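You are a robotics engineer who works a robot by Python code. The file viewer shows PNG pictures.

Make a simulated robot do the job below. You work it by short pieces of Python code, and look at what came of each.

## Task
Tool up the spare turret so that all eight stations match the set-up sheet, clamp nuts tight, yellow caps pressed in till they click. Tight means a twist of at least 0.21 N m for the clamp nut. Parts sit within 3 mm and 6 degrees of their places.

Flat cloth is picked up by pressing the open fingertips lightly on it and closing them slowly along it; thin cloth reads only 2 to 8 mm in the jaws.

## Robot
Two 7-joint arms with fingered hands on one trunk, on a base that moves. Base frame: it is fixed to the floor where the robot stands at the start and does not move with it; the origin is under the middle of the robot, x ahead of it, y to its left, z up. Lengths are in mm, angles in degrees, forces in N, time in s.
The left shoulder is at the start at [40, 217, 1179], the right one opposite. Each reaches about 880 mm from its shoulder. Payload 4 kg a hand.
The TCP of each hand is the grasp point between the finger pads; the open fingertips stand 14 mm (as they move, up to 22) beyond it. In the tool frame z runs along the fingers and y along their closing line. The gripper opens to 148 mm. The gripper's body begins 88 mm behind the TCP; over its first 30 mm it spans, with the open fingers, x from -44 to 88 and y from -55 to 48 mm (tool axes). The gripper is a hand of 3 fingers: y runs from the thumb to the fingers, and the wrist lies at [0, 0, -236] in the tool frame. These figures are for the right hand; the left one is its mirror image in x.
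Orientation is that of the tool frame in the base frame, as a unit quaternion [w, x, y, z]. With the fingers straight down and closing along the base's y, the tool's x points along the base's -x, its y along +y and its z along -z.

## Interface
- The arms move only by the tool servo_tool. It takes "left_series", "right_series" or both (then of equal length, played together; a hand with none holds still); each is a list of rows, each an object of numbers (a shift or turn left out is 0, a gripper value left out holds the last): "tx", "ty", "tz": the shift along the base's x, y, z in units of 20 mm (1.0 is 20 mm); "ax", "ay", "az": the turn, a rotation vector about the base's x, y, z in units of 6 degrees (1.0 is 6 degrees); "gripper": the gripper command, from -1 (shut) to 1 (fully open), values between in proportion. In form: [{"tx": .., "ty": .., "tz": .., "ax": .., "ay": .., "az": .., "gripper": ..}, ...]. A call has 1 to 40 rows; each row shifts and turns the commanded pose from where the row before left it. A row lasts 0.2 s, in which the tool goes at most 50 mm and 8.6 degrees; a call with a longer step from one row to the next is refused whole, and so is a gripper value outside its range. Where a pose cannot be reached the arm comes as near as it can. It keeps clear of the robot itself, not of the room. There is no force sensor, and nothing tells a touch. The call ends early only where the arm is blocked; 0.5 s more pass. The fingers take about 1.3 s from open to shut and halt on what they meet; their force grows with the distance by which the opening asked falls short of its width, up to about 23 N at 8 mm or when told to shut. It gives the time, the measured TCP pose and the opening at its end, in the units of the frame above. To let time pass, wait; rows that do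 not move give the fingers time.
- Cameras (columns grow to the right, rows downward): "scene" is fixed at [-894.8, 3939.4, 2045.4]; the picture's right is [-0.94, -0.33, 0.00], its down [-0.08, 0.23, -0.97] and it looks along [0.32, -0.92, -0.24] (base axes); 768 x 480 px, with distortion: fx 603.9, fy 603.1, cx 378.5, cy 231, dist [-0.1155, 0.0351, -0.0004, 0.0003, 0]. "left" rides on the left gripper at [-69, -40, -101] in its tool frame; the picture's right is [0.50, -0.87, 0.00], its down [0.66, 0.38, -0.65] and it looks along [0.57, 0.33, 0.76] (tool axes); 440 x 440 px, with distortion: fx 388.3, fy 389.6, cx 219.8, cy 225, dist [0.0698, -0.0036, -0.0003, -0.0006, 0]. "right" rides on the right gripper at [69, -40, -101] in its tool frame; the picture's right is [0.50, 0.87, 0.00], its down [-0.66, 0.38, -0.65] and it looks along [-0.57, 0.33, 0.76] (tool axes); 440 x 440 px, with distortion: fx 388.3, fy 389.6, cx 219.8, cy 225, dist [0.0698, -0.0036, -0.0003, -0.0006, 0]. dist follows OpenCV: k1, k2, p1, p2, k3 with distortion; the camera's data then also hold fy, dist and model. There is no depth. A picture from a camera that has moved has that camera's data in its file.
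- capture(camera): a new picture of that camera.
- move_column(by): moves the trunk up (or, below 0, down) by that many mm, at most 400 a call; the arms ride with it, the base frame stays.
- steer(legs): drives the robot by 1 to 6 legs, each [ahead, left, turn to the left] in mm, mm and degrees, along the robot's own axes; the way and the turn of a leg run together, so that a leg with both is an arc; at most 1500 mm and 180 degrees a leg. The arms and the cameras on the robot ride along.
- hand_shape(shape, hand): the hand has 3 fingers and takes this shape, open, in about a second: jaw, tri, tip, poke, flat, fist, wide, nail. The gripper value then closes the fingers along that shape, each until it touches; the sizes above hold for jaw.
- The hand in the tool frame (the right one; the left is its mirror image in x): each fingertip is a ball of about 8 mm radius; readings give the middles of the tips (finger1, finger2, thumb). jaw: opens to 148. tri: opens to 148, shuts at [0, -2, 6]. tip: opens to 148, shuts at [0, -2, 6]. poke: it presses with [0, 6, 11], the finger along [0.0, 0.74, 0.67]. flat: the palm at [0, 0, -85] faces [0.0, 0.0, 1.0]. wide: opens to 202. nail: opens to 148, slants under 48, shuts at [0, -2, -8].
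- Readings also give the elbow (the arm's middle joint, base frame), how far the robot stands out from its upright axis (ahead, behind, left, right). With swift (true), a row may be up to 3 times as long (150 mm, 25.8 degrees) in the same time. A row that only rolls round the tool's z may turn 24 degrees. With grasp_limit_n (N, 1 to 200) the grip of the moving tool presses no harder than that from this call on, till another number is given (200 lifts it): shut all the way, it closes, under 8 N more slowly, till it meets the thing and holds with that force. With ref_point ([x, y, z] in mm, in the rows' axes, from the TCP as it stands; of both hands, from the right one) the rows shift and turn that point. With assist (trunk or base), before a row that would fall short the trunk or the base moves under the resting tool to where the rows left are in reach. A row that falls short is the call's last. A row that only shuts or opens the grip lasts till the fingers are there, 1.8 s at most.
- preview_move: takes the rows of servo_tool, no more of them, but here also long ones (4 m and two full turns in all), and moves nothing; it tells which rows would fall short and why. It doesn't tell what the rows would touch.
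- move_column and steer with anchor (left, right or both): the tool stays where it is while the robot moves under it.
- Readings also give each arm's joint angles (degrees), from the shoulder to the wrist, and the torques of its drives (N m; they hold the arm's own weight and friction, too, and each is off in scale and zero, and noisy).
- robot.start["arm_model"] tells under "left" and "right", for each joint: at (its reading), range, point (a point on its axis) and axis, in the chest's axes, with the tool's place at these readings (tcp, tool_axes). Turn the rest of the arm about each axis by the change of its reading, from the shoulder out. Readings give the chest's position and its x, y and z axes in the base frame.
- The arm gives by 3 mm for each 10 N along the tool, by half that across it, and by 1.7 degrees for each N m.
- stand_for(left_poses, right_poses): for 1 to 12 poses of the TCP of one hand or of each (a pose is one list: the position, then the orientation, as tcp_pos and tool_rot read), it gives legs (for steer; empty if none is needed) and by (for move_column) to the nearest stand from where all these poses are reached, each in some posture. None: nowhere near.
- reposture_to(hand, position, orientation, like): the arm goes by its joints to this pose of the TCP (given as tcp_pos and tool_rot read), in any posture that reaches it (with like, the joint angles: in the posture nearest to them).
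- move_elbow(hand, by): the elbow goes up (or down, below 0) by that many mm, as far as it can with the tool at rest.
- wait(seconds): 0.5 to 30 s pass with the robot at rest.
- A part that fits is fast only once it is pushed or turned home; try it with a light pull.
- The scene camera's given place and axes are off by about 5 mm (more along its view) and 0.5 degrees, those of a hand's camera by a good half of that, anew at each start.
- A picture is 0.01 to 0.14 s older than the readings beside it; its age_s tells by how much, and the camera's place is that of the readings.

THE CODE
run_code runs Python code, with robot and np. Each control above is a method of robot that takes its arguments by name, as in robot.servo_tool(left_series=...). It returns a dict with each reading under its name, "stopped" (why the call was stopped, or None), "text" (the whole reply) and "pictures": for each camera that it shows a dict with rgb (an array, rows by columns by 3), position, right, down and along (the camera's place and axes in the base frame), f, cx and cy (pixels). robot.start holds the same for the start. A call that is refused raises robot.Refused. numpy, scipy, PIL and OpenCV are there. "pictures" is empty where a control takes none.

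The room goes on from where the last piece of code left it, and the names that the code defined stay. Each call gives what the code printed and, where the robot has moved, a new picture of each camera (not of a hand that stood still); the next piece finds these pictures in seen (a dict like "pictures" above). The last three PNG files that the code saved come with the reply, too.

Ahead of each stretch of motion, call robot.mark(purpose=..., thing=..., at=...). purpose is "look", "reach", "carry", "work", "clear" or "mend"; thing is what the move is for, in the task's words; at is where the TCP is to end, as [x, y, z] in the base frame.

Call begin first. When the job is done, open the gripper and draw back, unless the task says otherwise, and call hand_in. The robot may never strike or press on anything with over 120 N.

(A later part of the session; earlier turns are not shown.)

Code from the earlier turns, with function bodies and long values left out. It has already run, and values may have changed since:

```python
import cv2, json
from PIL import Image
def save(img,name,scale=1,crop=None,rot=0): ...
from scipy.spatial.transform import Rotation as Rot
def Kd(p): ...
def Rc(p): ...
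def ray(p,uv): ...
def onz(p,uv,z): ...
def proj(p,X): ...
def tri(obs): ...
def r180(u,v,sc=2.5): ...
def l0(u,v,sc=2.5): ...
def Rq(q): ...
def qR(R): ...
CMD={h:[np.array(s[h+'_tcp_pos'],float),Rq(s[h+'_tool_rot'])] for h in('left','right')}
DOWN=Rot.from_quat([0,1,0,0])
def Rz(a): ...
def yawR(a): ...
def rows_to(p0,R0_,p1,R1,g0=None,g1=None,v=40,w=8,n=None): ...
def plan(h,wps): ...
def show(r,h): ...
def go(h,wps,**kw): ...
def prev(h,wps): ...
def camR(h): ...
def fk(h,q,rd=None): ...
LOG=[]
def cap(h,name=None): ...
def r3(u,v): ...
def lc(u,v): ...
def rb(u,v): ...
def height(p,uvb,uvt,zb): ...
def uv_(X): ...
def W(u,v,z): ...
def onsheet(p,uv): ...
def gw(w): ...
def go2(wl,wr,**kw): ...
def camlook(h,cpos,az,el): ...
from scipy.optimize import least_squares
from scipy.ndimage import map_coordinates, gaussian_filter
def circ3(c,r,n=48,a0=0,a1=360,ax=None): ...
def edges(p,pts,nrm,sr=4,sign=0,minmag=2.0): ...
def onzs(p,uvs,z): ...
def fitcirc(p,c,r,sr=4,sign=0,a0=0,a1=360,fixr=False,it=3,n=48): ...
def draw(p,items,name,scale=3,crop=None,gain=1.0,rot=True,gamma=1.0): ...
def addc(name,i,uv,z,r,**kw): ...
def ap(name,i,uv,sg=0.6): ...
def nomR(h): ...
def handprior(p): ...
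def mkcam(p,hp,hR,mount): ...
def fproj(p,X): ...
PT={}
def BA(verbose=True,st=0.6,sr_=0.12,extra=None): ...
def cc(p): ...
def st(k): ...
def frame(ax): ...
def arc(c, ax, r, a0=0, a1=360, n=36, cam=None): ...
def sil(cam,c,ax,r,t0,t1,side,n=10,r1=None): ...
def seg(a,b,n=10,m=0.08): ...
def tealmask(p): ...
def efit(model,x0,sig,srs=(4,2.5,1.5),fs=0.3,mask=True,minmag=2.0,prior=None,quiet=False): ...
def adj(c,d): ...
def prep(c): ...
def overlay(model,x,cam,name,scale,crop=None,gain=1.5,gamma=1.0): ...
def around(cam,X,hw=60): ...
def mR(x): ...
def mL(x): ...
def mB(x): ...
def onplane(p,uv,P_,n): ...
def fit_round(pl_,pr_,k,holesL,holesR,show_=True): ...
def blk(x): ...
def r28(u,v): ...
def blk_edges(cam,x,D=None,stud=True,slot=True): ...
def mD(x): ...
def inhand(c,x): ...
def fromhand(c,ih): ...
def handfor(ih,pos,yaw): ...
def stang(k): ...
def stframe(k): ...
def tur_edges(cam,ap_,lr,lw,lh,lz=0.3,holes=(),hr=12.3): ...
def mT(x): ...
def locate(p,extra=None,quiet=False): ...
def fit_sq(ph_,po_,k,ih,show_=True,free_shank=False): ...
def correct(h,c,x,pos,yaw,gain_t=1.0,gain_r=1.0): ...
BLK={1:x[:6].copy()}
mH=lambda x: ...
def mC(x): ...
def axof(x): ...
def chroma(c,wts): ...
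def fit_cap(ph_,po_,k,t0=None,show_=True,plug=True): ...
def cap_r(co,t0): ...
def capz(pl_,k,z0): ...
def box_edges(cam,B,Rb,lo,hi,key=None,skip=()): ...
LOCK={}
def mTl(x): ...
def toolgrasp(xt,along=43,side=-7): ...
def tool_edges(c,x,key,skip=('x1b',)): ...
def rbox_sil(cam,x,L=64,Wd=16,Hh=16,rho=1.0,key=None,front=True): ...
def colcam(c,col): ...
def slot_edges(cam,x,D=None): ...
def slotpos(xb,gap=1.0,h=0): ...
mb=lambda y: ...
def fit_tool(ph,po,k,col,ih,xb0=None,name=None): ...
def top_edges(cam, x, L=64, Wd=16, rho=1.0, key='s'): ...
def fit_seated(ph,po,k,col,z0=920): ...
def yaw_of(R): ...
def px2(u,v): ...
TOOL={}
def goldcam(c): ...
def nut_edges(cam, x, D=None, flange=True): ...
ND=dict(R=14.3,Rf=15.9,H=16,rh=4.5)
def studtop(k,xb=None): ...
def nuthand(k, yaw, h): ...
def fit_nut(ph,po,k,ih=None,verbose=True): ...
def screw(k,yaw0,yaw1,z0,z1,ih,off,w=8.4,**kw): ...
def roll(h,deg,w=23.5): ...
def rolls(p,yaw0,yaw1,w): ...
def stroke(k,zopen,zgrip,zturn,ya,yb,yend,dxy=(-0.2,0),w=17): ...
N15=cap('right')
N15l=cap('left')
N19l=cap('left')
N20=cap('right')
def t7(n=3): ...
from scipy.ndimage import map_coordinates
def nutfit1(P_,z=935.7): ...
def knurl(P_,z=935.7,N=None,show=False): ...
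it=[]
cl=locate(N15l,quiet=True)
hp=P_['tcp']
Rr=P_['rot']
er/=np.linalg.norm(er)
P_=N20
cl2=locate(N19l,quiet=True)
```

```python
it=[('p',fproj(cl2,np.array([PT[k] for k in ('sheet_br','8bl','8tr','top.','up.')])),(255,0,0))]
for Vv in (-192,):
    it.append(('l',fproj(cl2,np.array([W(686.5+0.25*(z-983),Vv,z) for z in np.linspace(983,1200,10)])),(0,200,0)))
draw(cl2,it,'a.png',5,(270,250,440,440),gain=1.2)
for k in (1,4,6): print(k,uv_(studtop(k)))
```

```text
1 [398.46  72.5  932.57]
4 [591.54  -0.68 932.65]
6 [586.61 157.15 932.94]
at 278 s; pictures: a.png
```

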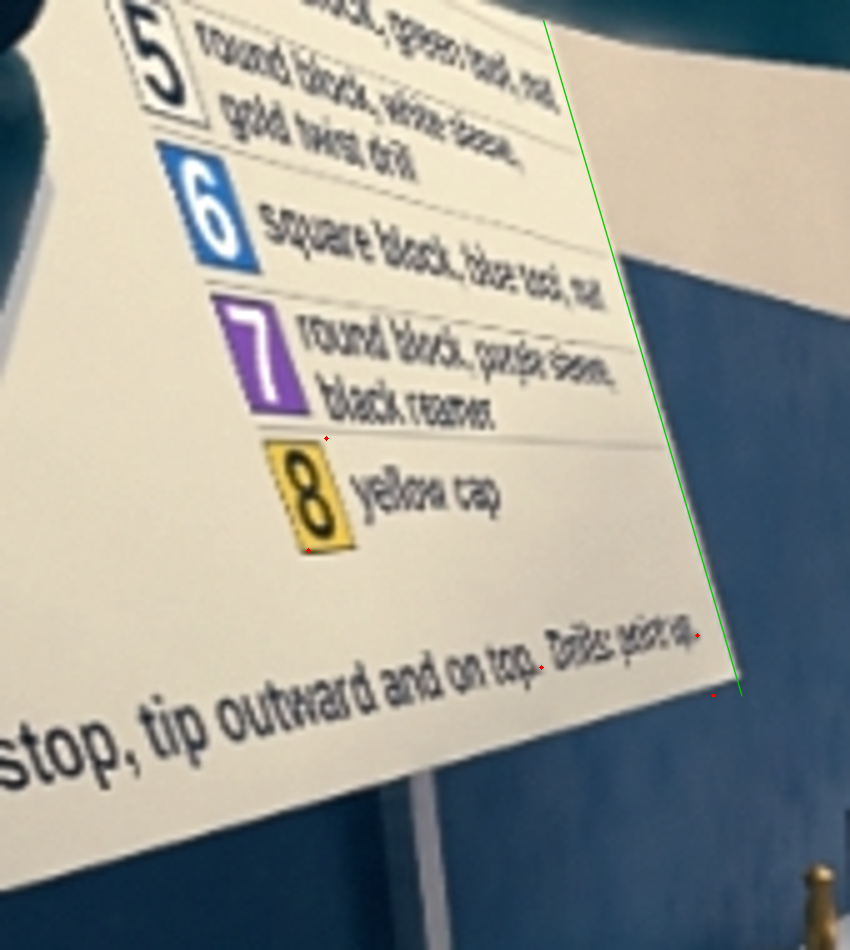

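```python
ND['H']=15.2
pgr,Rg=toolgrasp(TOOL['green']); yg=TOOL['green'][3]+180
p0=CMD['right'][0]
wr=[dict(p=p0+[0,0,32],R=yawR(92),w=8.4,n=3),dict(p=W(425,-70,985),R=yawR(170),g=gw(48),w=8.4,ramp=True),dict(p=pgr+[0,0,85],R=yawR(236),w=8.4),dict(p=pgr+[0,0,45],R=Rg,w=8.4)]
robot.mark(purpose='reach',thing='green tool',at=[float(v) for v in wr[-1]['p']])
rr=prev('right',wr)
if 'every row is in reach' in rr['text']:
    r=go('right',wr)
    G0=cap('right'); G0l=cap('left')
    cg=colcam(prep(cc(G0)),'green')
    mt=lambda x: rbox_sil(cg,np.r_[x[:4],0,0],key='k')
    x,sd=efit(mt,TOOL['green'][:4],[2,2,.7,2],srs=(7,3,1.5)); print(x,sd,cg['hp']-CMD['right'][0])
    overlay(mt,x,cg,'a.png',2.4,gain=1.5)
```

```text
25 every row is in reach
right fingertips at the last pose, as now bent (base frame): [[411.0, -228.0, 875.0], [406.0, -276.0, 875.0], [366.0, -246.0, 875.0]]
right t 284.0 pos [ 393.5 -251.4  880.4] err [-0.33 -0.99  1.  ] roterr [-0.06  0.25 -0.29] w 47.6 stop None
   J [103.2, 47.7, -121.4, 126.4, -118.4, 79.9, -129.7] T [15.6, -2.11, 4.8, 0.11, 0.09, -0.17, -0.08]
cap 171 right cam-in-read [ 67.61 -42.53 -99.94] cam-in-cmd [  66.96  -41.96 -101.  ]
cap 172 left cam-in-read [ -67.96  -38.66 -101.17] cam-in-cmd [ -69.35  -39.88 -101.86]
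  fit n/med [(14, -0.01, 0.04), 0, (6, -0.02, 0.03), (2, -0.75, 0.75)]
[ 381.19 -292.46  834.33   81.32] [0.15 0.54 0.66 0.15] [-1.75 -1.45  0.44]
at 284 s; pictures: scene, right, a.png
```

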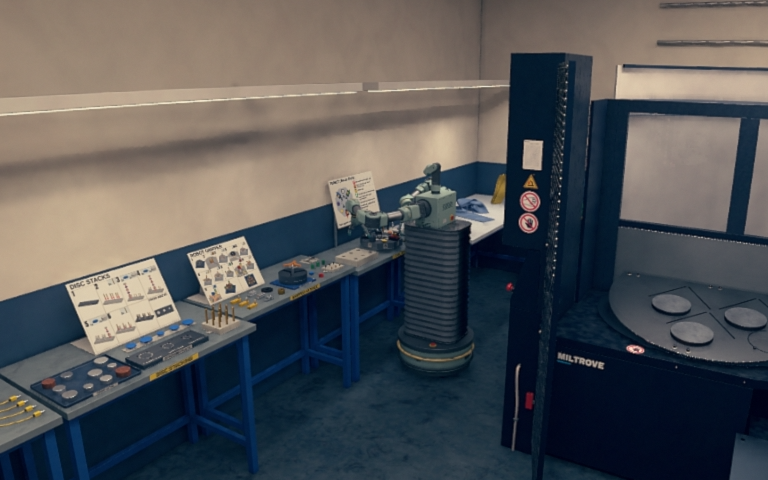

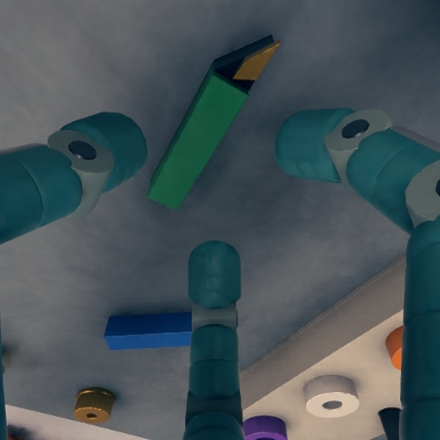

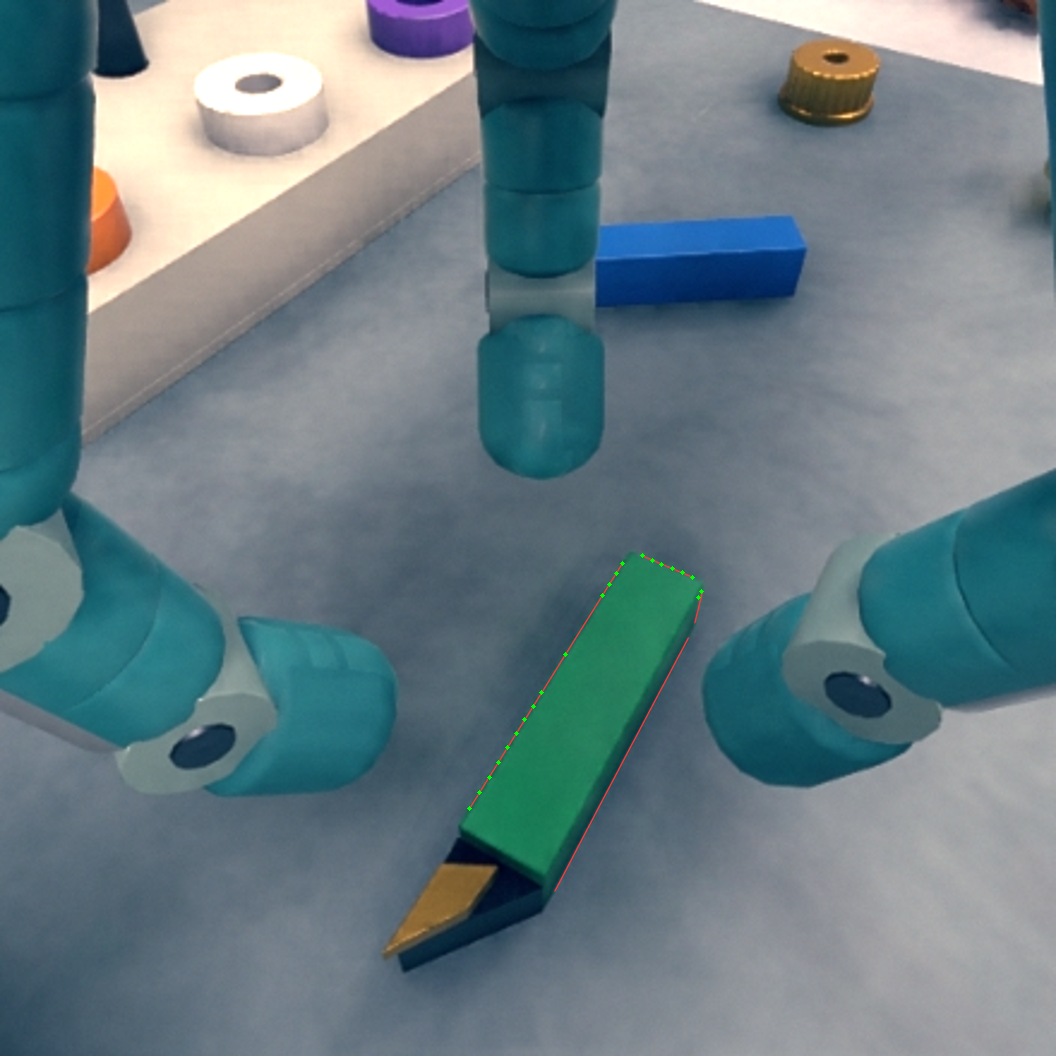

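```python
TOOL['green']=np.r_[x[:2],834.4,x[3],0,0]
pgr,Rg=toolgrasp(TOOL['green'])
p=pgr+[0,0,5]-np.array([-0.8,-0.6,0.0])
r=go('right',[dict(p=p+[0,0,10],R=Rg,g=gw(46),v=18),dict(p=p,n=2)])
G1=cap('right')
def tool_top(cam,x,L=64,Wd=16,key='tt'):
    B=blk(x);Rb=Rot.from_rotvec([x[4],x[5],0],degrees=True)*Rz(x[3]);e=Rb.inv().apply(cam['position']-x[:3]); d=0.3
    return [(cam,B(seg([0,s*(Wd/2-d),-d],[L,s*(Wd/2-d),-d],22,.04))) for s in(-1,1)]+[(cam,B(seg([xx,-8,-d],[xx,8,-d],7,.12))) for xx in(d,L-d)]
cg=colcam(prep(cc(G1)),'green')
mt=lambda x: tool_top(cg,np.r_[x[:4],0,0])
x,sd=efit(mt,TOOL['green'][:4],[2,2,.7,2],srs=(6,3,1.5)); print(x,sd,cg['hp']-CMD['right'][0],inhand(cg,np.r_[x,0,0])[0])
overlay(mt,x,cg,'a.png',3.5,(70,50,370,330),gain=1.8)
```

```text
right t 285.2 pos [ 395.5 -253.1  840.7] err [ 0.1  -2.69  1.3 ] roterr [-0.06  0.25 -0.24] w 46.0 stop None
   J [97.7, 46.4, -122.6, 123.6, -122.5, 76.4, -127.5] T [14.97, -1.75, 4.78, -0.04, 0.04, -0.2, -0.1]
cap 173 right cam-in-read [  70.15  -41.21 -100.25] cam-in-cmd [  67.85  -40.   -101.6 ]
  fit n/med [0, (1, -0.01, 0.01), (2, -0.01, 0.11), 0]
[ 380.38 -293.07  834.48   81.28] [0.2  0.73 0.66 1.95] [-0.41 -2.01  0.91] [-42.41  -8.1    5.94]
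at 285 s; pictures: scene, right, a.png
```

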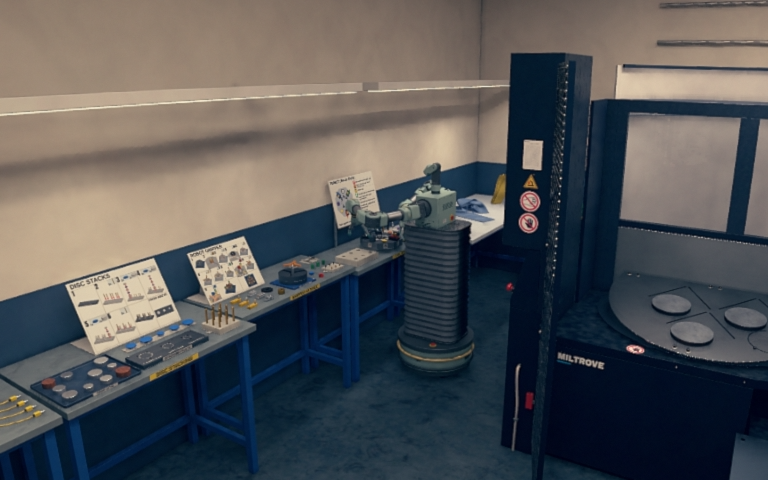

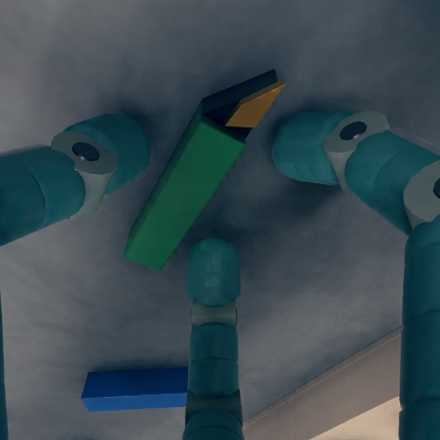

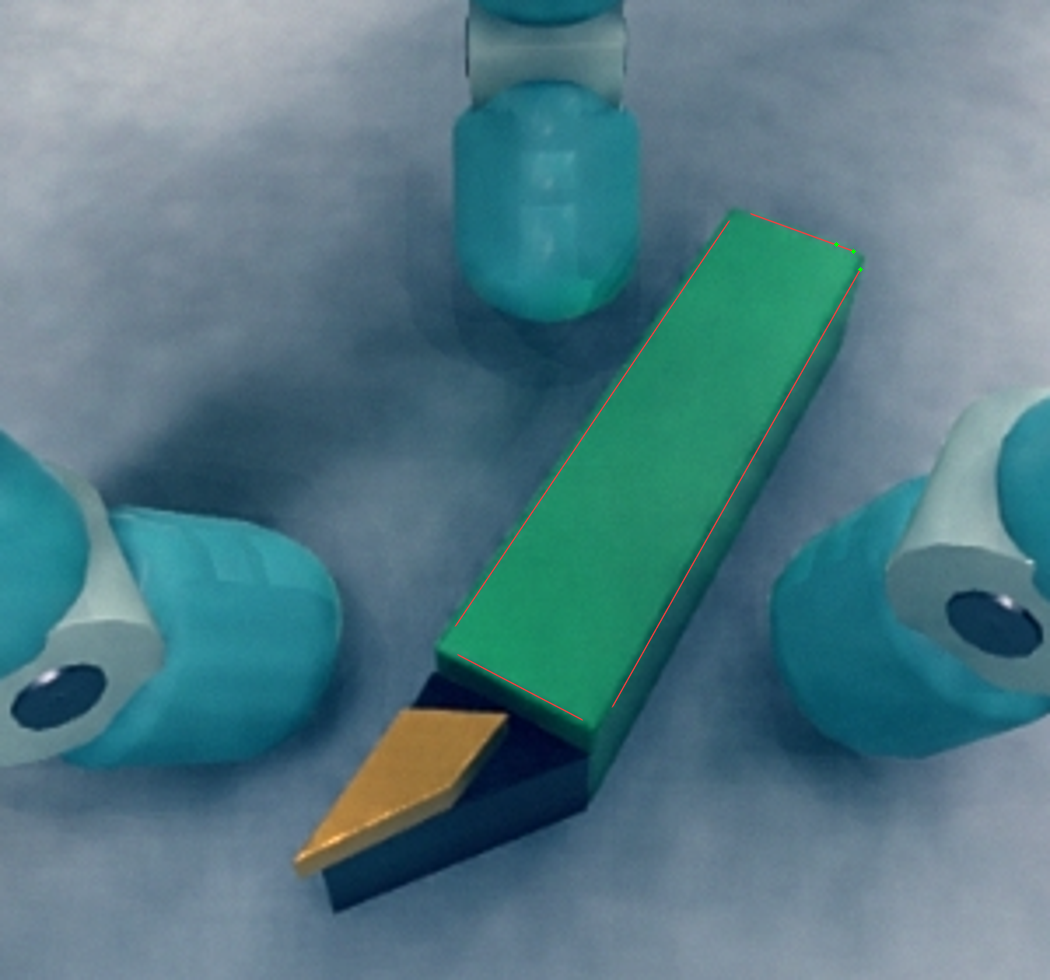

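```python
im=G1['rgb'].astype(float)
for nm,(u,v) in dict(green=(180,190),greenside=(165,175),teal=(215,280),teal2=(310,150),teal3=(110,135),blue=(130,400),blueside=(130,380),table=(300,280)).items(): print(nm,im[v-1:v+2,u-1:u+2].mean((0,1)))
```

```text
green [22.   79.11 59.33]
greenside [13.78 51.67 49.33]
teal [37.33 79.33 86.22]
teal2 [22.67 75.33 83.33]
teal3 [ 7.33 49.89 60.44]
blue [ 24.    75.44 131.22]
blueside [ 2.44 30.22 67.33]
table [66.   75.78 83.22]
at 285 s; pictures: none, as the robot has not moved
```

```python
def tealmask(p):
    if 'teal' not in p:
        im=cv2.GaussianBlur(p['rgb'].astype(np.float32),(0,0),1)+3; R_,G_,B_=im[...,0],im[...,1],im[...,2]
        m=(G_>1.75*R_)&(G_>0.76*B_)&(G_<1.0*B_)&(G_>22)
        m=cv2.morphologyEx(m.astype(np.uint8),cv2.MORPH_OPEN,np.ones((9,9)))
        p['teal']=cv2.dilate(m,np.ones((7,7)))>0
    return p['teal']
def colcam(c,col):
    q=dict(c);im=c['rgb'].astype(float);R_,G_,B_=im[...,0],im[...,1],im[...,2]
    ch_={'red':R_-G_,'green':1.5*(G_-(R_+B_)/2),'blue':B_-(R_+G_)/2}[col]
    q['f32']=np.dstack([gaussian_filter(ch_,0.5)]*3);q['teal']=tealmask(c);return q
G1.pop('teal',None)
cg=colcam(prep(cc(G1)),'green')
mt=lambda x: tool_top(cg,np.r_[x[:4],0,0])
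x,sd=efit(mt,TOOL['green'][:4],[2,2,.7,2],srs=(5,3,1.5)); ih=inhand(cg,np.r_[x,0,0]); print(x,sd,ih[0])
p=CMD['right'][0]+cg['hR'].apply([0,ih[0][1]+7,ih[0][2]-4.8])*np.array([1,1,1]); print(p-CMD['right'][0])
r=go('right',[dict(p=p,n=1),dict(p=p,g=-1,n=1),dict(p=p,n=4)],grasp_limit_n=10)
print(r['right_fingertips'])
robot.mark(purpose='carry',thing='green tool to station 4',at=[float(v) for v in p+[0,0,60]])
r=go('right',[dict(p=p+[0,0,10],n=2),dict(p=p+[0,0,62],v=26)])
G2=cap('right'); print(r['right_fingertips'])
cg=colcam(prep(cc(G2)),'green')
mt=lambda x: tool_top(cg,x)
x,sd=efit(mt,fromhand(cg,(np.array([ih[0][0],-7,5]),ih[1])),[2,2,1,2,3,3],srs=(7,3,1.5)); IH=inhand(cg,x); print(x,sd,IH[0],(DOWN.inv()*Rz(180)*IH[1].inv()).as_rotvec(degrees=True))
overlay(mt,x,cg,'a.png',3.5,(70,50,370,330),gain=1.8)
```

```text
fit n/med [(20, 0.21, 0.21), (21, -0.6, 0.6), (7, 0.07, 0.07), (7, -0.04, 0.07)]
[ 380.7  -292.02  835.59   81.37] [0.09 0.12 0.17 0.11] [-41.32  -7.95   4.82]
[-0.94  0.15 -0.01]
right t 287.5 pos [ 395.  -250.4  839.8] err [ 0.54 -0.14  0.41] roterr [-0.06  0.25 -0.24] w 21.3 stop None
   J [97.6, 46.4, -122.6, 123.9, -122.7, 76.4, -127.3] T [15.63, -1.22, 4.65, 0.37, 0.21, -0.1, -0.04]
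[[4.3, 5.9, 0.9], [-7.9, 7.4, 2.4], [0.2, -20.3, 6.4]]
right t 288.9 pos [ 394.8 -249.9  902.9] err [0.34 0.36 1.51] roterr [ 0.01  0.16 -0.24] w 20.5 stop None
   J [105.9, 47.9, -120.0, 126.7, -115.6, 82.0, -131.4] T [15.93, -2.44, 5.5, -0.77, 0.24, -0.02, -0.06]
cap 174 right cam-in-read [  67.26  -39.8  -100.2 ] cam-in-cmd [  67.86  -38.95 -101.81]
[[5.1, 6.9, 2.1], [-7.9, 7.4, 2.4], [0.6, -19.1, 5.1]]
  fit n/med [(8, -0.03, 0.05), (1, 0.64, 0.64), (2, -0.44, 0.53), (3, -0.03, 0.05)]
[ 380.4  -289.68  897.     79.9     0.69    1.04] [0.2  0.82 0.76 0.41 0.95 1.76] [-40.76  -8.11   5.42] [-0.94 -0.47 -1.19]
at 289 s; pictures: scene, right, a.png
```

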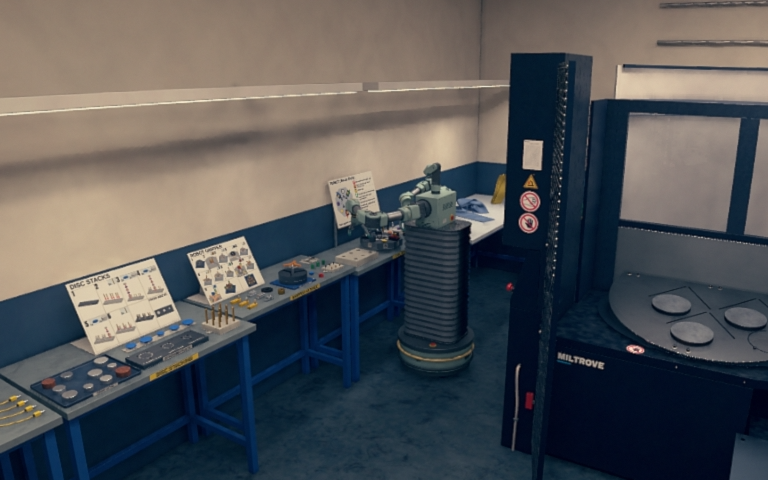

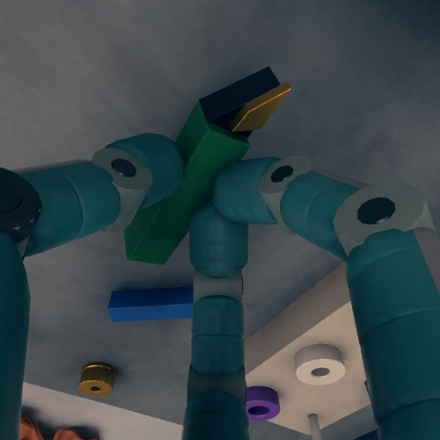

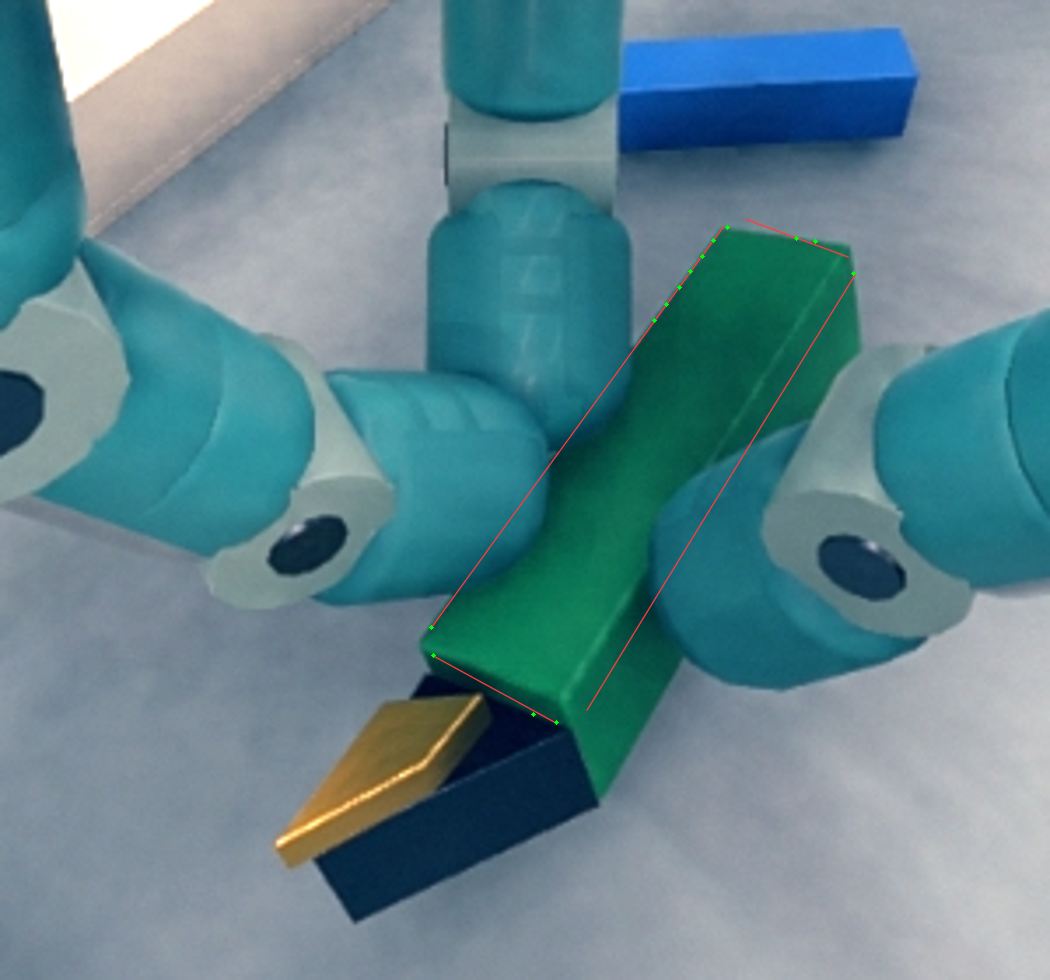

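```python
def cpx(u,v,crop,sc): return np.array([crop[2]-u/sc-.5,crop[3]-v/sc-.5])
def tool_full(cam,x,key='tf'):
    # silhouette (long edges, rear) plus the front edges of the body
    B=blk(x); d=.3
    out=rbox_sil(cam,x,key=key,front=False)
    out+=[(cam,B(seg([64,8-d,-1],[64,8-d,-15],7,.1)))]
    return out
cr=(70,50,370,330); e=.3
obs=[((722,226),(e,-8+e,-e)),((849,245),(e,8-e,-e)),((420,645),(64-e,-8+e,-e)),((560,705),(64-e,8-e,-e)),((598,800),(64-e,8-e,-16+e))]
q=np.array([cpx(*o[0],cr,3.5) for o in obs]); Pm=np.array([o[1] for o in obs])
sol=least_squares(lambda x_:(fproj(cg,blk(x_)(Pm))-q).ravel(),x); x1=sol.x; print(x1,sol.fun)
def ihrep(c,x):
    ih=inhand(c,x); rv=(Rot.from_matrix(np.diag([1,-1,-1])).inv()*ih[1]).as_rotvec(degrees=True); print('in hand',ih[0],'roll,pitch,yaw',rv); return ih
ihrep(cg,x1)
mt=lambda x: tool_full(cg,x)
x,sd=efit(mt,x1,[1,1,1,1,2,1.5],srs=(3,1.5)); print(x,sd); IH=ihrep(cg,x)
overlay(mt,x,cg,'a.png',3.5,cr,gain=1.8)
```

```text
[ 382.2  -292.8   894.01   79.64    2.09   15.54] [-0.18  0.23  0.06 -0.23  0.26 -0.48 -0.2   0.32  0.04  0.15]
in hand [-43.57  -5.84   8.4 ] roll,pitch,yaw [15.48  0.57 -1.45]
  fit n/med [(7, 0.01, 0.07), (4, -0.07, 0.11), (6, -0.01, 0.06), (6, -0.02, 0.05), (6, 0.01, 0.15)]
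[ 382.03 -292.48  894.12   80.05    3.34   15.77] [0.11 0.35 0.33 0.16 0.59 0.7 ]
in hand [-43.27  -6.06   8.29] roll,pitch,yaw [15.91 -0.68 -1.04]
at 289 s; pictures: a.png
```

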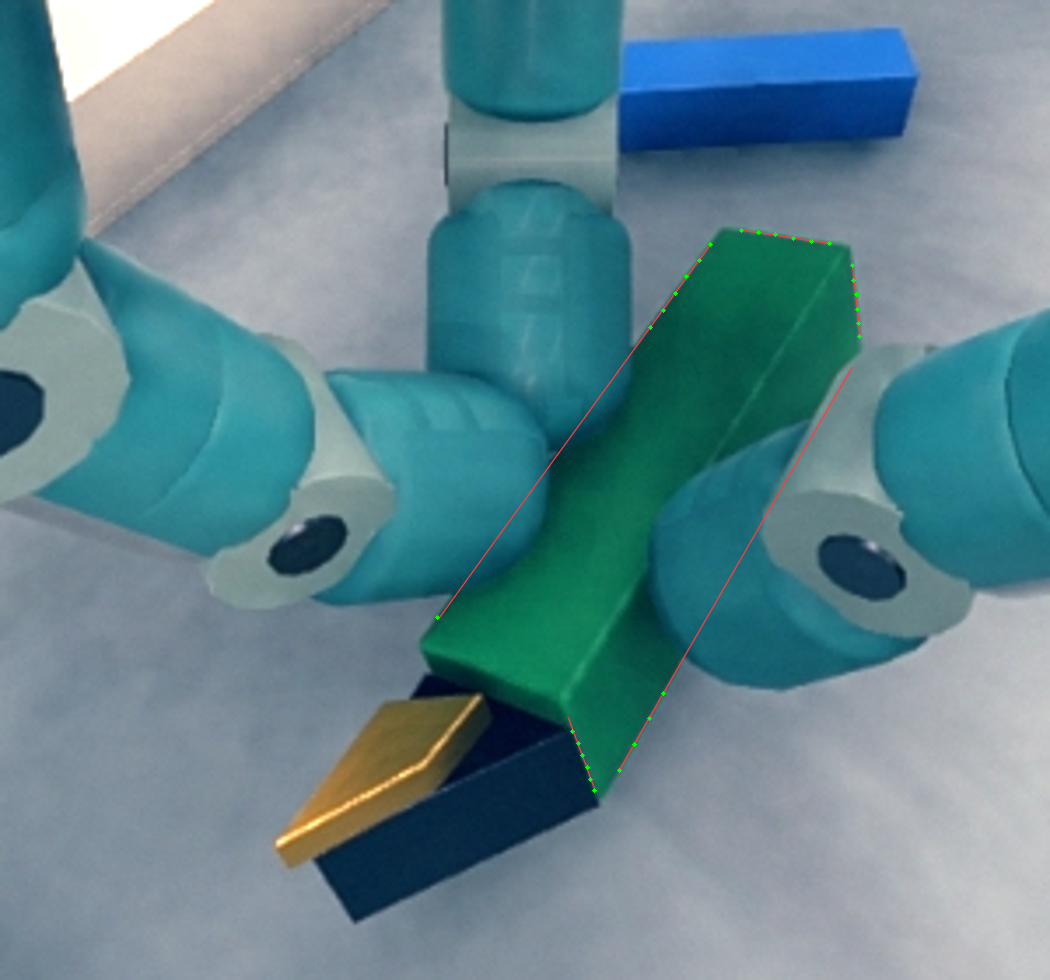

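```python
for i in (105,107,108,109,110,111,113,115): print(i,LOG[i]['tcp'],LOG[i]['tips'].tolist(), cc(LOG[i])['hp'])
Image.fromarray(np.hstack([draw(LOG[i],[],None,2.2,(70,50,370,330),gain=2.0,gamma=.8) for i in (107,108,109)])).save('a.png')
```

```text
105 [724.5 282.6 879.9] [[-29.5, 16.7, 5.0], [28.6, 16.5, 6.0], [-0.6, -33.3, 6.4]] [724.29 283.01 879.16]
107 [722.5 283.9 839.9] [[-29.5, 16.7, 5.0], [28.6, 16.5, 6.0], [-0.6, -33.3, 6.4]] [722.09 284.19 839.59]
108 [722.4 283.8 839.6] [[-7.8, 6.1, 4.6], [5.9, 6.3, 3.6], [-0.6, -21.1, 6.0]] [721.93 284.08 839.29]
109 [723.  283.1 848.7] [[-5.8, 6.0, 3.3], [5.9, 6.3, 3.6], [-0.6, -21.1, 6.0]] [722.64 284.29 849.04]
110 [706.3 285.9 900.9] [[-6.3, 5.2, 4.3], [5.9, 6.3, 3.6], [-0.6, -21.1, 6.0]] [706.95 286.63 900.97]
111 [392.    4.7 940. ] [[-5.8, 6.7, 2.5], [5.9, 6.3, 3.6], [-0.6, -21.1, 6.0]] [391.64   5.36 940.  ]
113 [389.8   6.  934.7] [[-5.8, 6.7, 2.5], [5.9, 6.3, 3.6], [-0.6, -21.1, 6.0]] [389.87   6.4  934.6 ]
115 [390.8   6.5 927.8] [[-5.8, 6.7, 2.5], [5.9, 6.3, 3.6], [-0.6, -21.1, 6.0]] [390.42   7.29 928.34]
at 289 s; pictures: a.png
```

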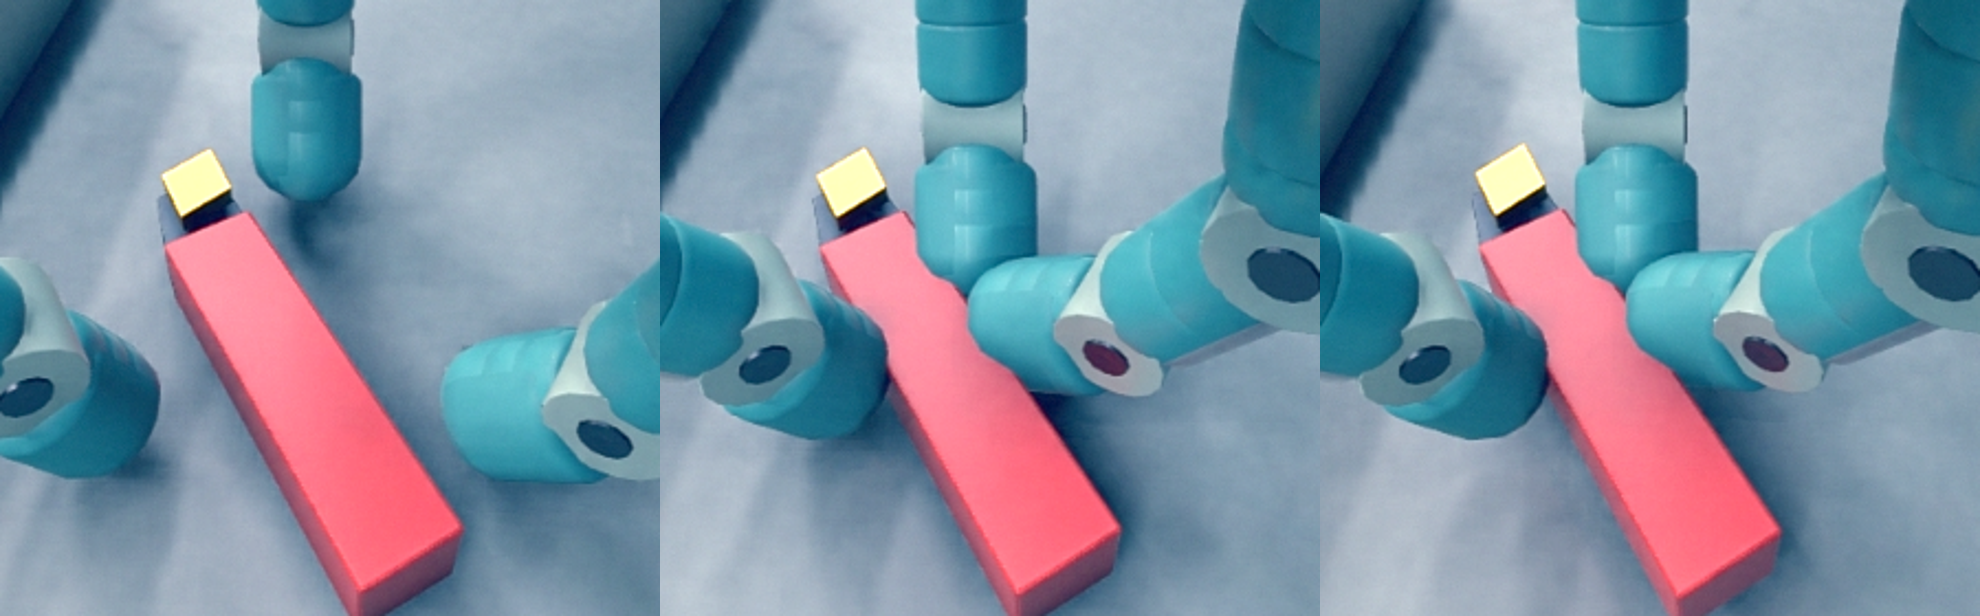

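```python
p=CMD['right'][0].copy(); p[2]=843.6
robot.mark(purpose='mend',thing='green tool rolled in the grip: set it down and grip again',at=[float(v) for v in p])
r=go('right',[dict(p=p+[0,0,10],v=25),dict(p=p,n=3),dict(p=p,g=gw(21),n=1),dict(p=p,g=gw(42),n=4,ramp=True)])
G3=cap('right')
cg=colcam(prep(cc(G3)),'green')
mt=lambda x: tool_full(cg,np.r_[x[:4],0,0])
x,sd=efit(mt,TOOL['green'][:4],[3,3,.5,3],srs=(8,4,1.5)); print(x,sd,cg['hp']-CMD['right'][0]); ihrep(cg,np.r_[x,0,0])
overlay(mt,x,cg,'a.png',3.5,cr,gain=1.8)
```

```text
right t 291.8 pos [ 394.  -250.1  845.2] err [-0.46  0.16  1.6 ] roterr [-0.06  0.25 -0.24] w 41.1 stop None
   J [98.0, 46.5, -122.1, 124.1, -122.4, 77.1, -127.5] T [15.33, -1.21, 4.9, -0.01, 0.15, -0.13, -0.05]
cap 175 right cam-in-read [  68.98  -39.61 -100.36] cam-in-cmd [  69.41  -39.39 -102.  ]
  fit n/med [(16, -0.06, 0.06), (20, 0.01, 0.11), (6, -0.14, 0.14), (5, -0.13, 0.13), (6, 0.47, 0.47)]
[ 378.58 -291.52  834.49   78.25] [0.06 0.26 0.26 0.08] [-0.37  0.24  1.16]
in hand [-43.4   -8.82  10.34] roll,pitch,yaw [-0.28 -0.04 -2.8 ]
at 292 s; pictures: scene, right, a.png
```

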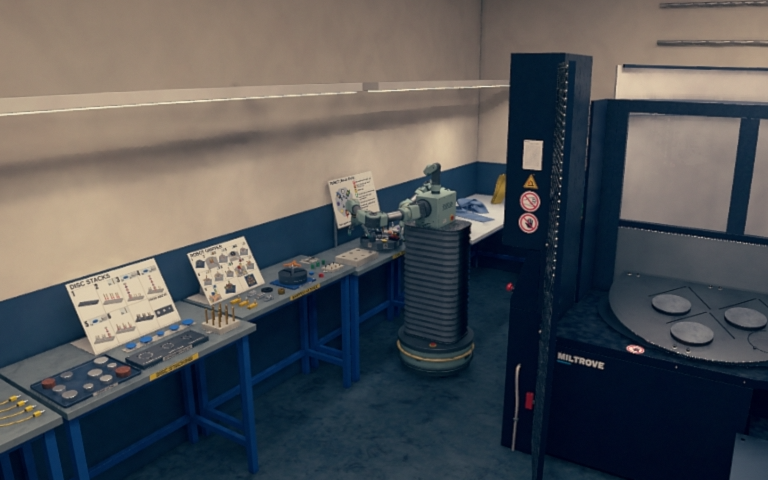

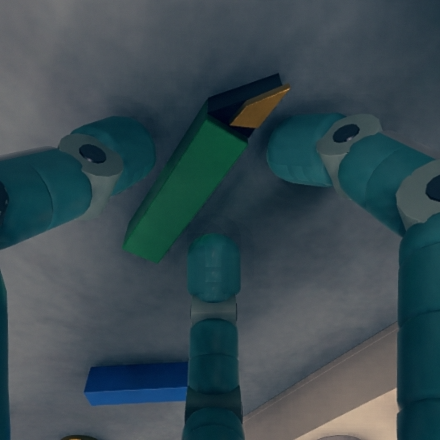

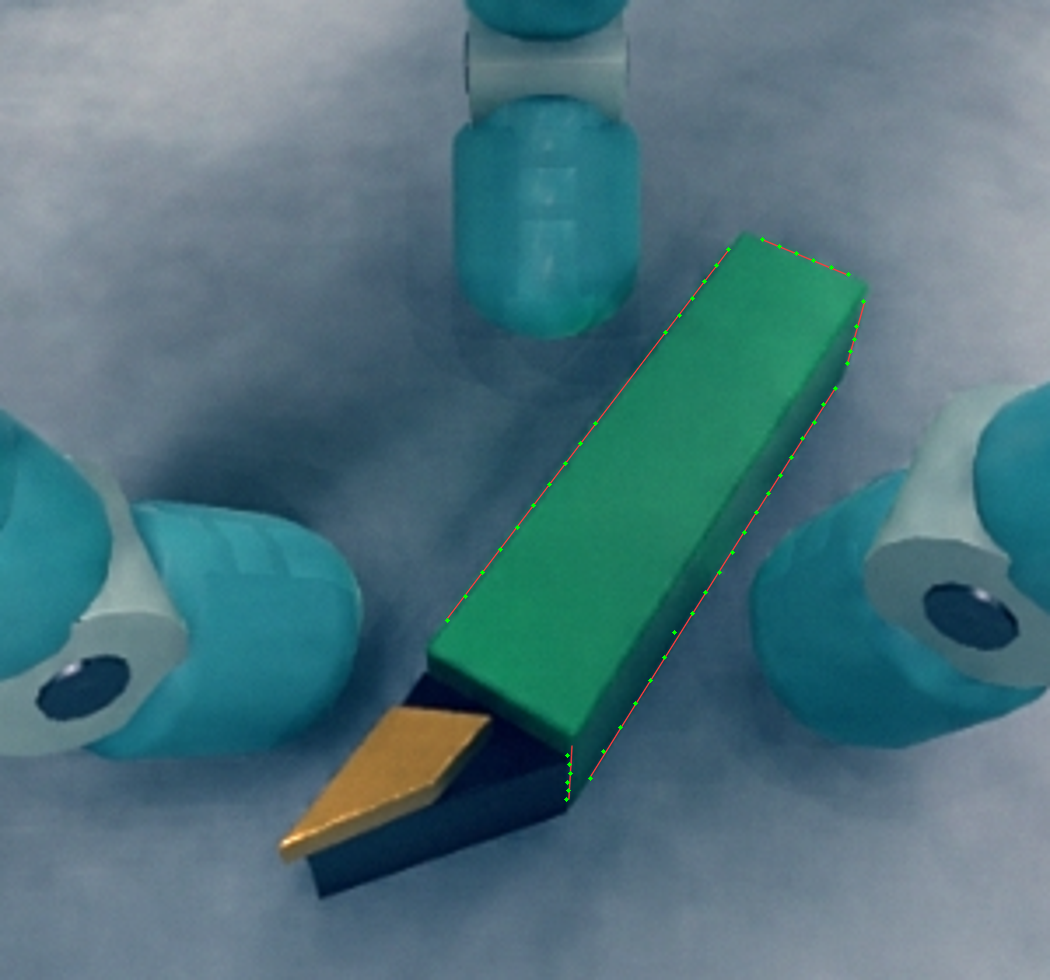

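```python
def toolgrasp2(xt,along=43,side=-7.3,up=3.4,tilt=5):
    return blk(xt)([along,side,up]), Rz(xt[3])*Rot.from_euler('x',tilt,degrees=True)*yawR(180)
TOOL['green']=np.r_[x[:2],834.45,x[3],0,0]
pg,Rg=toolgrasp2(TOOL['green']); print('wrist side (tool y)',Rz(x[3]).inv().apply(Rg.apply([0,0,-100])))
p=pg-(cg['hp']-CMD['right'][0])
r=go('right',[dict(p=p,R=Rg,n=3),dict(p=p,g=-1,n=1),dict(p=p,n=3)])
print(r['right_fingertips']); G4=cap('right')
robot.mark(purpose='carry',thing='green tool to station 4',at=[float(v) for v in p+[0,0,60]])
r=go('right',[dict(p=p+[0,0,10],n=2),dict(p=p+[0,0,62],v=26)])
G5=cap('right'); print(r['right_fingertips'])
cg=colcam(prep(cc(G4)),'green'); mt=lambda x: tool_full(cg,x)
x,sd=efit(mt,TOOL['green'],[2,2,1,2,3,3],srs=(6,3,1.5)); print(x); IH=ihrep(cg,x)
cg=colcam(prep(cc(G5)),'green'); mt=lambda x: tool_full(cg,x)
x,sd=efit(mt,fromhand(cg,IH),[2,2,1,2,4,4],srs=(6,3,1.5)); print(x); IH=ihrep(cg,x)
overlay(mt,x,cg,'a.png',3.5,cr,gain=1.8)
```

```text
wrist side (tool y) [ 0.   -8.72 99.62]
right t 294.8 pos [ 395.1 -251.2  838. ] err [ 0.25 -0.05  1.31] roterr [-0.01  0.22 -0.19] w 18.5 stop None
   J [96.7, 45.2, -121.4, 119.2, -116.2, 77.9, -130.7] T [16.24, -1.26, 5.28, 0.33, 0.2, -0.01, -0.06]
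[[6.1, 6.8, 3.9], [-8.0, 7.3, 2.9], [0.3, -19.3, 5.7]]
cap 176 right cam-in-read [ 69.03 -41.77 -97.78] cam-in-cmd [ 69.24 -41.02 -99.21]
right t 296.3 pos [ 395.8 -252.   900.2] err [ 0.95 -0.85  1.51] roterr [ 0.06  0.13 -0.2 ] w 18.8 stop None
   J [104.7, 46.9, -119.3, 122.0, -110.4, 83.8, -134.4] T [16.49, -2.65, 5.77, -1.0, 0.34, 0.06, -0.08]
cap 177 right cam-in-read [ 68.55 -42.3  -98.57] cam-in-cmd [  67.97  -40.86 -100.33]
[[5.0, 6.6, 4.2], [-7.9, 7.0, 2.9], [0.3, -19.3, 5.7]]
  fit n/med [(7, -0.08, 0.08), (10, 0.07, 0.09), (5, -0.05, 0.54), (6, -0.01, 0.1), (2, -0.55, 0.57)]
[ 377.81 -291.69  833.64   78.16   -2.75   -6.55]
in hand [-43.26  -7.3    3.52] roll,pitch,yaw [-12.2    1.31  -0.  ]
  fit n/med [(7, -0.09, 0.09), (13, 0.11, 0.18), (6, 0.05, 0.07), (6, -0.08, 0.23)]
[ 377.82 -292.6   894.66   77.31    0.78   -0.32]
in hand [-43.28  -7.67   5.08] roll,pitch,yaw [-5.25 -0.81 -0.76]
at 296 s; pictures: scene, right, a.png
```

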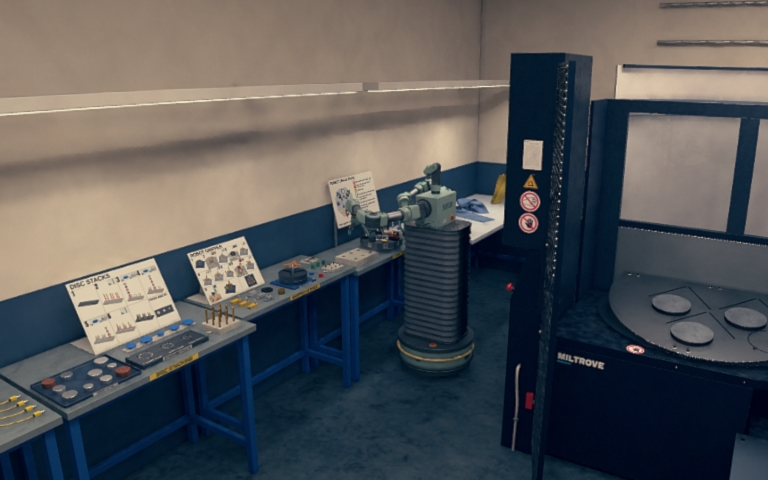

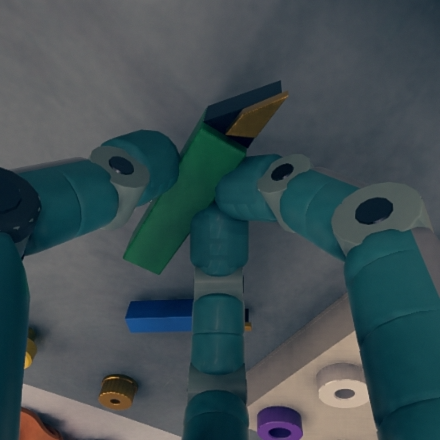

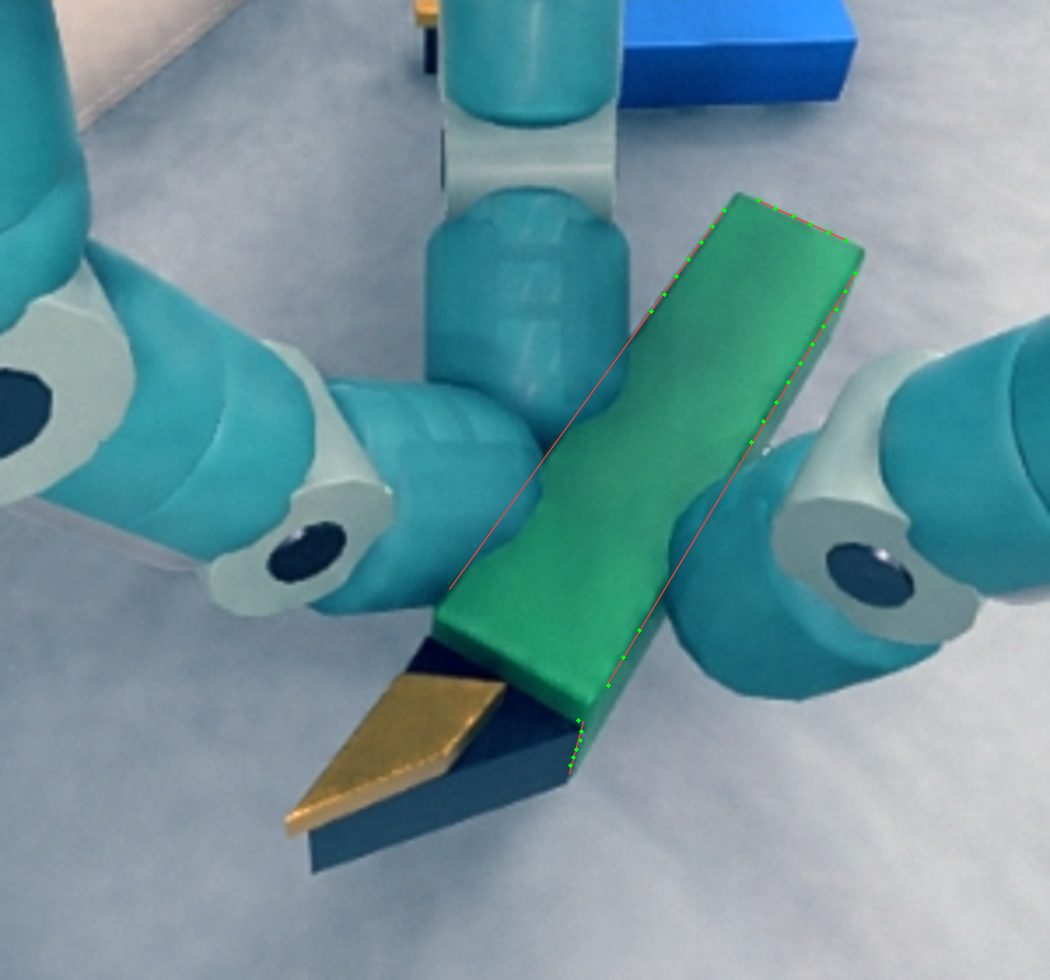

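```python
def tool_full(cam,x,key='tf2'):
    LOCK[(id(cam['rgb']),key)]=[(False,True),(False,True),(False,True)]
    B=blk(x); d=.3
    out=rbox_sil(cam,x,key=key,front=False)
    out+=[(cam,B(seg([64,8-d,-3],[64,8-d,-15],7,.1)))]
    return out
mt=lambda x: tool_full(cg,x)
x,sd=efit(mt,x,[2,2,1,2,2,2],srs=(3,2,1.2)); print(x,sd); IH=ihrep(cg,x)
overlay(mt,x,cg,'a.png',3.5,cr,gain=1.8)
ph,Rh=handfor(IH,slotpos(BLK[4],3,9),BLK[4][3]); print(ph,uv_(ph),yaw_of(Rh))
for cp_ in ([86,-50,-116],[80,-62,-116],[92,-40,-116],[76,-44,-97]):
    q=uv_(ph-[0,0,12]+Rh.apply(cp_)); print('camera corner',q,'room',686.5+.25*(q[2]-983)-q[0])
p0,R0=CMD['right']; ph=ph-[0,0,0.3]
sl=Slerp([0,1],Rot.concatenate([R0,Rh])) if 'Slerp' in globals() else None
dyaw=(BLK[4][3]-x[3]); print(dyaw)
Rm=lambda t: Rz(dyaw*t)*R0
wr=[dict(p=p0+[10,8,55],R=Rm(.2),w=8.4),dict(p=W(520,-90,985),R=Rm(.55),w=8.4),dict(p=ph+[-3,0,22],R=Rm(.9),w=8.4),dict(p=ph,R=Rh,n=3)]
rr=prev('right',wr)
```

```text
fit n/med [(7, -0.06, 0.06), (11, 0.02, 0.12), (6, -0.02, 0.06), (4, -0.5, 0.5), (7, 0.12, 0.18)]
[ 377.82 -292.89  894.36   77.43    0.33   -1.07] [0.1  0.68 0.63 0.1  1.07 0.71]
in hand [-43.57  -7.57   5.37] roll,pitch,yaw [-6.08 -0.52 -0.65]
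[ 568.48 -167.79  941.72] [591.84 -32.51 941.72] 122.0739352495047
camera corner [ 680.06  -67.01 1049.63] room 23.09970719006253
camera corner [ 684.18  -54.31 1050.95] room 19.31053192812601
camera corner [ 677.34  -78.29 1048.52] room 25.543551801863373
camera corner [ 670.05  -62.68 1030.19] room 28.250118245500744
-136.03004781561634
19 every row is in reach
right fingertips at the last pose, as now bent (base frame): [[566.0, -175.0, 938.0], [560.0, -165.0, 939.0], [587.0, -157.0, 939.0]]
at 296 s; pictures: scene, a.png
```

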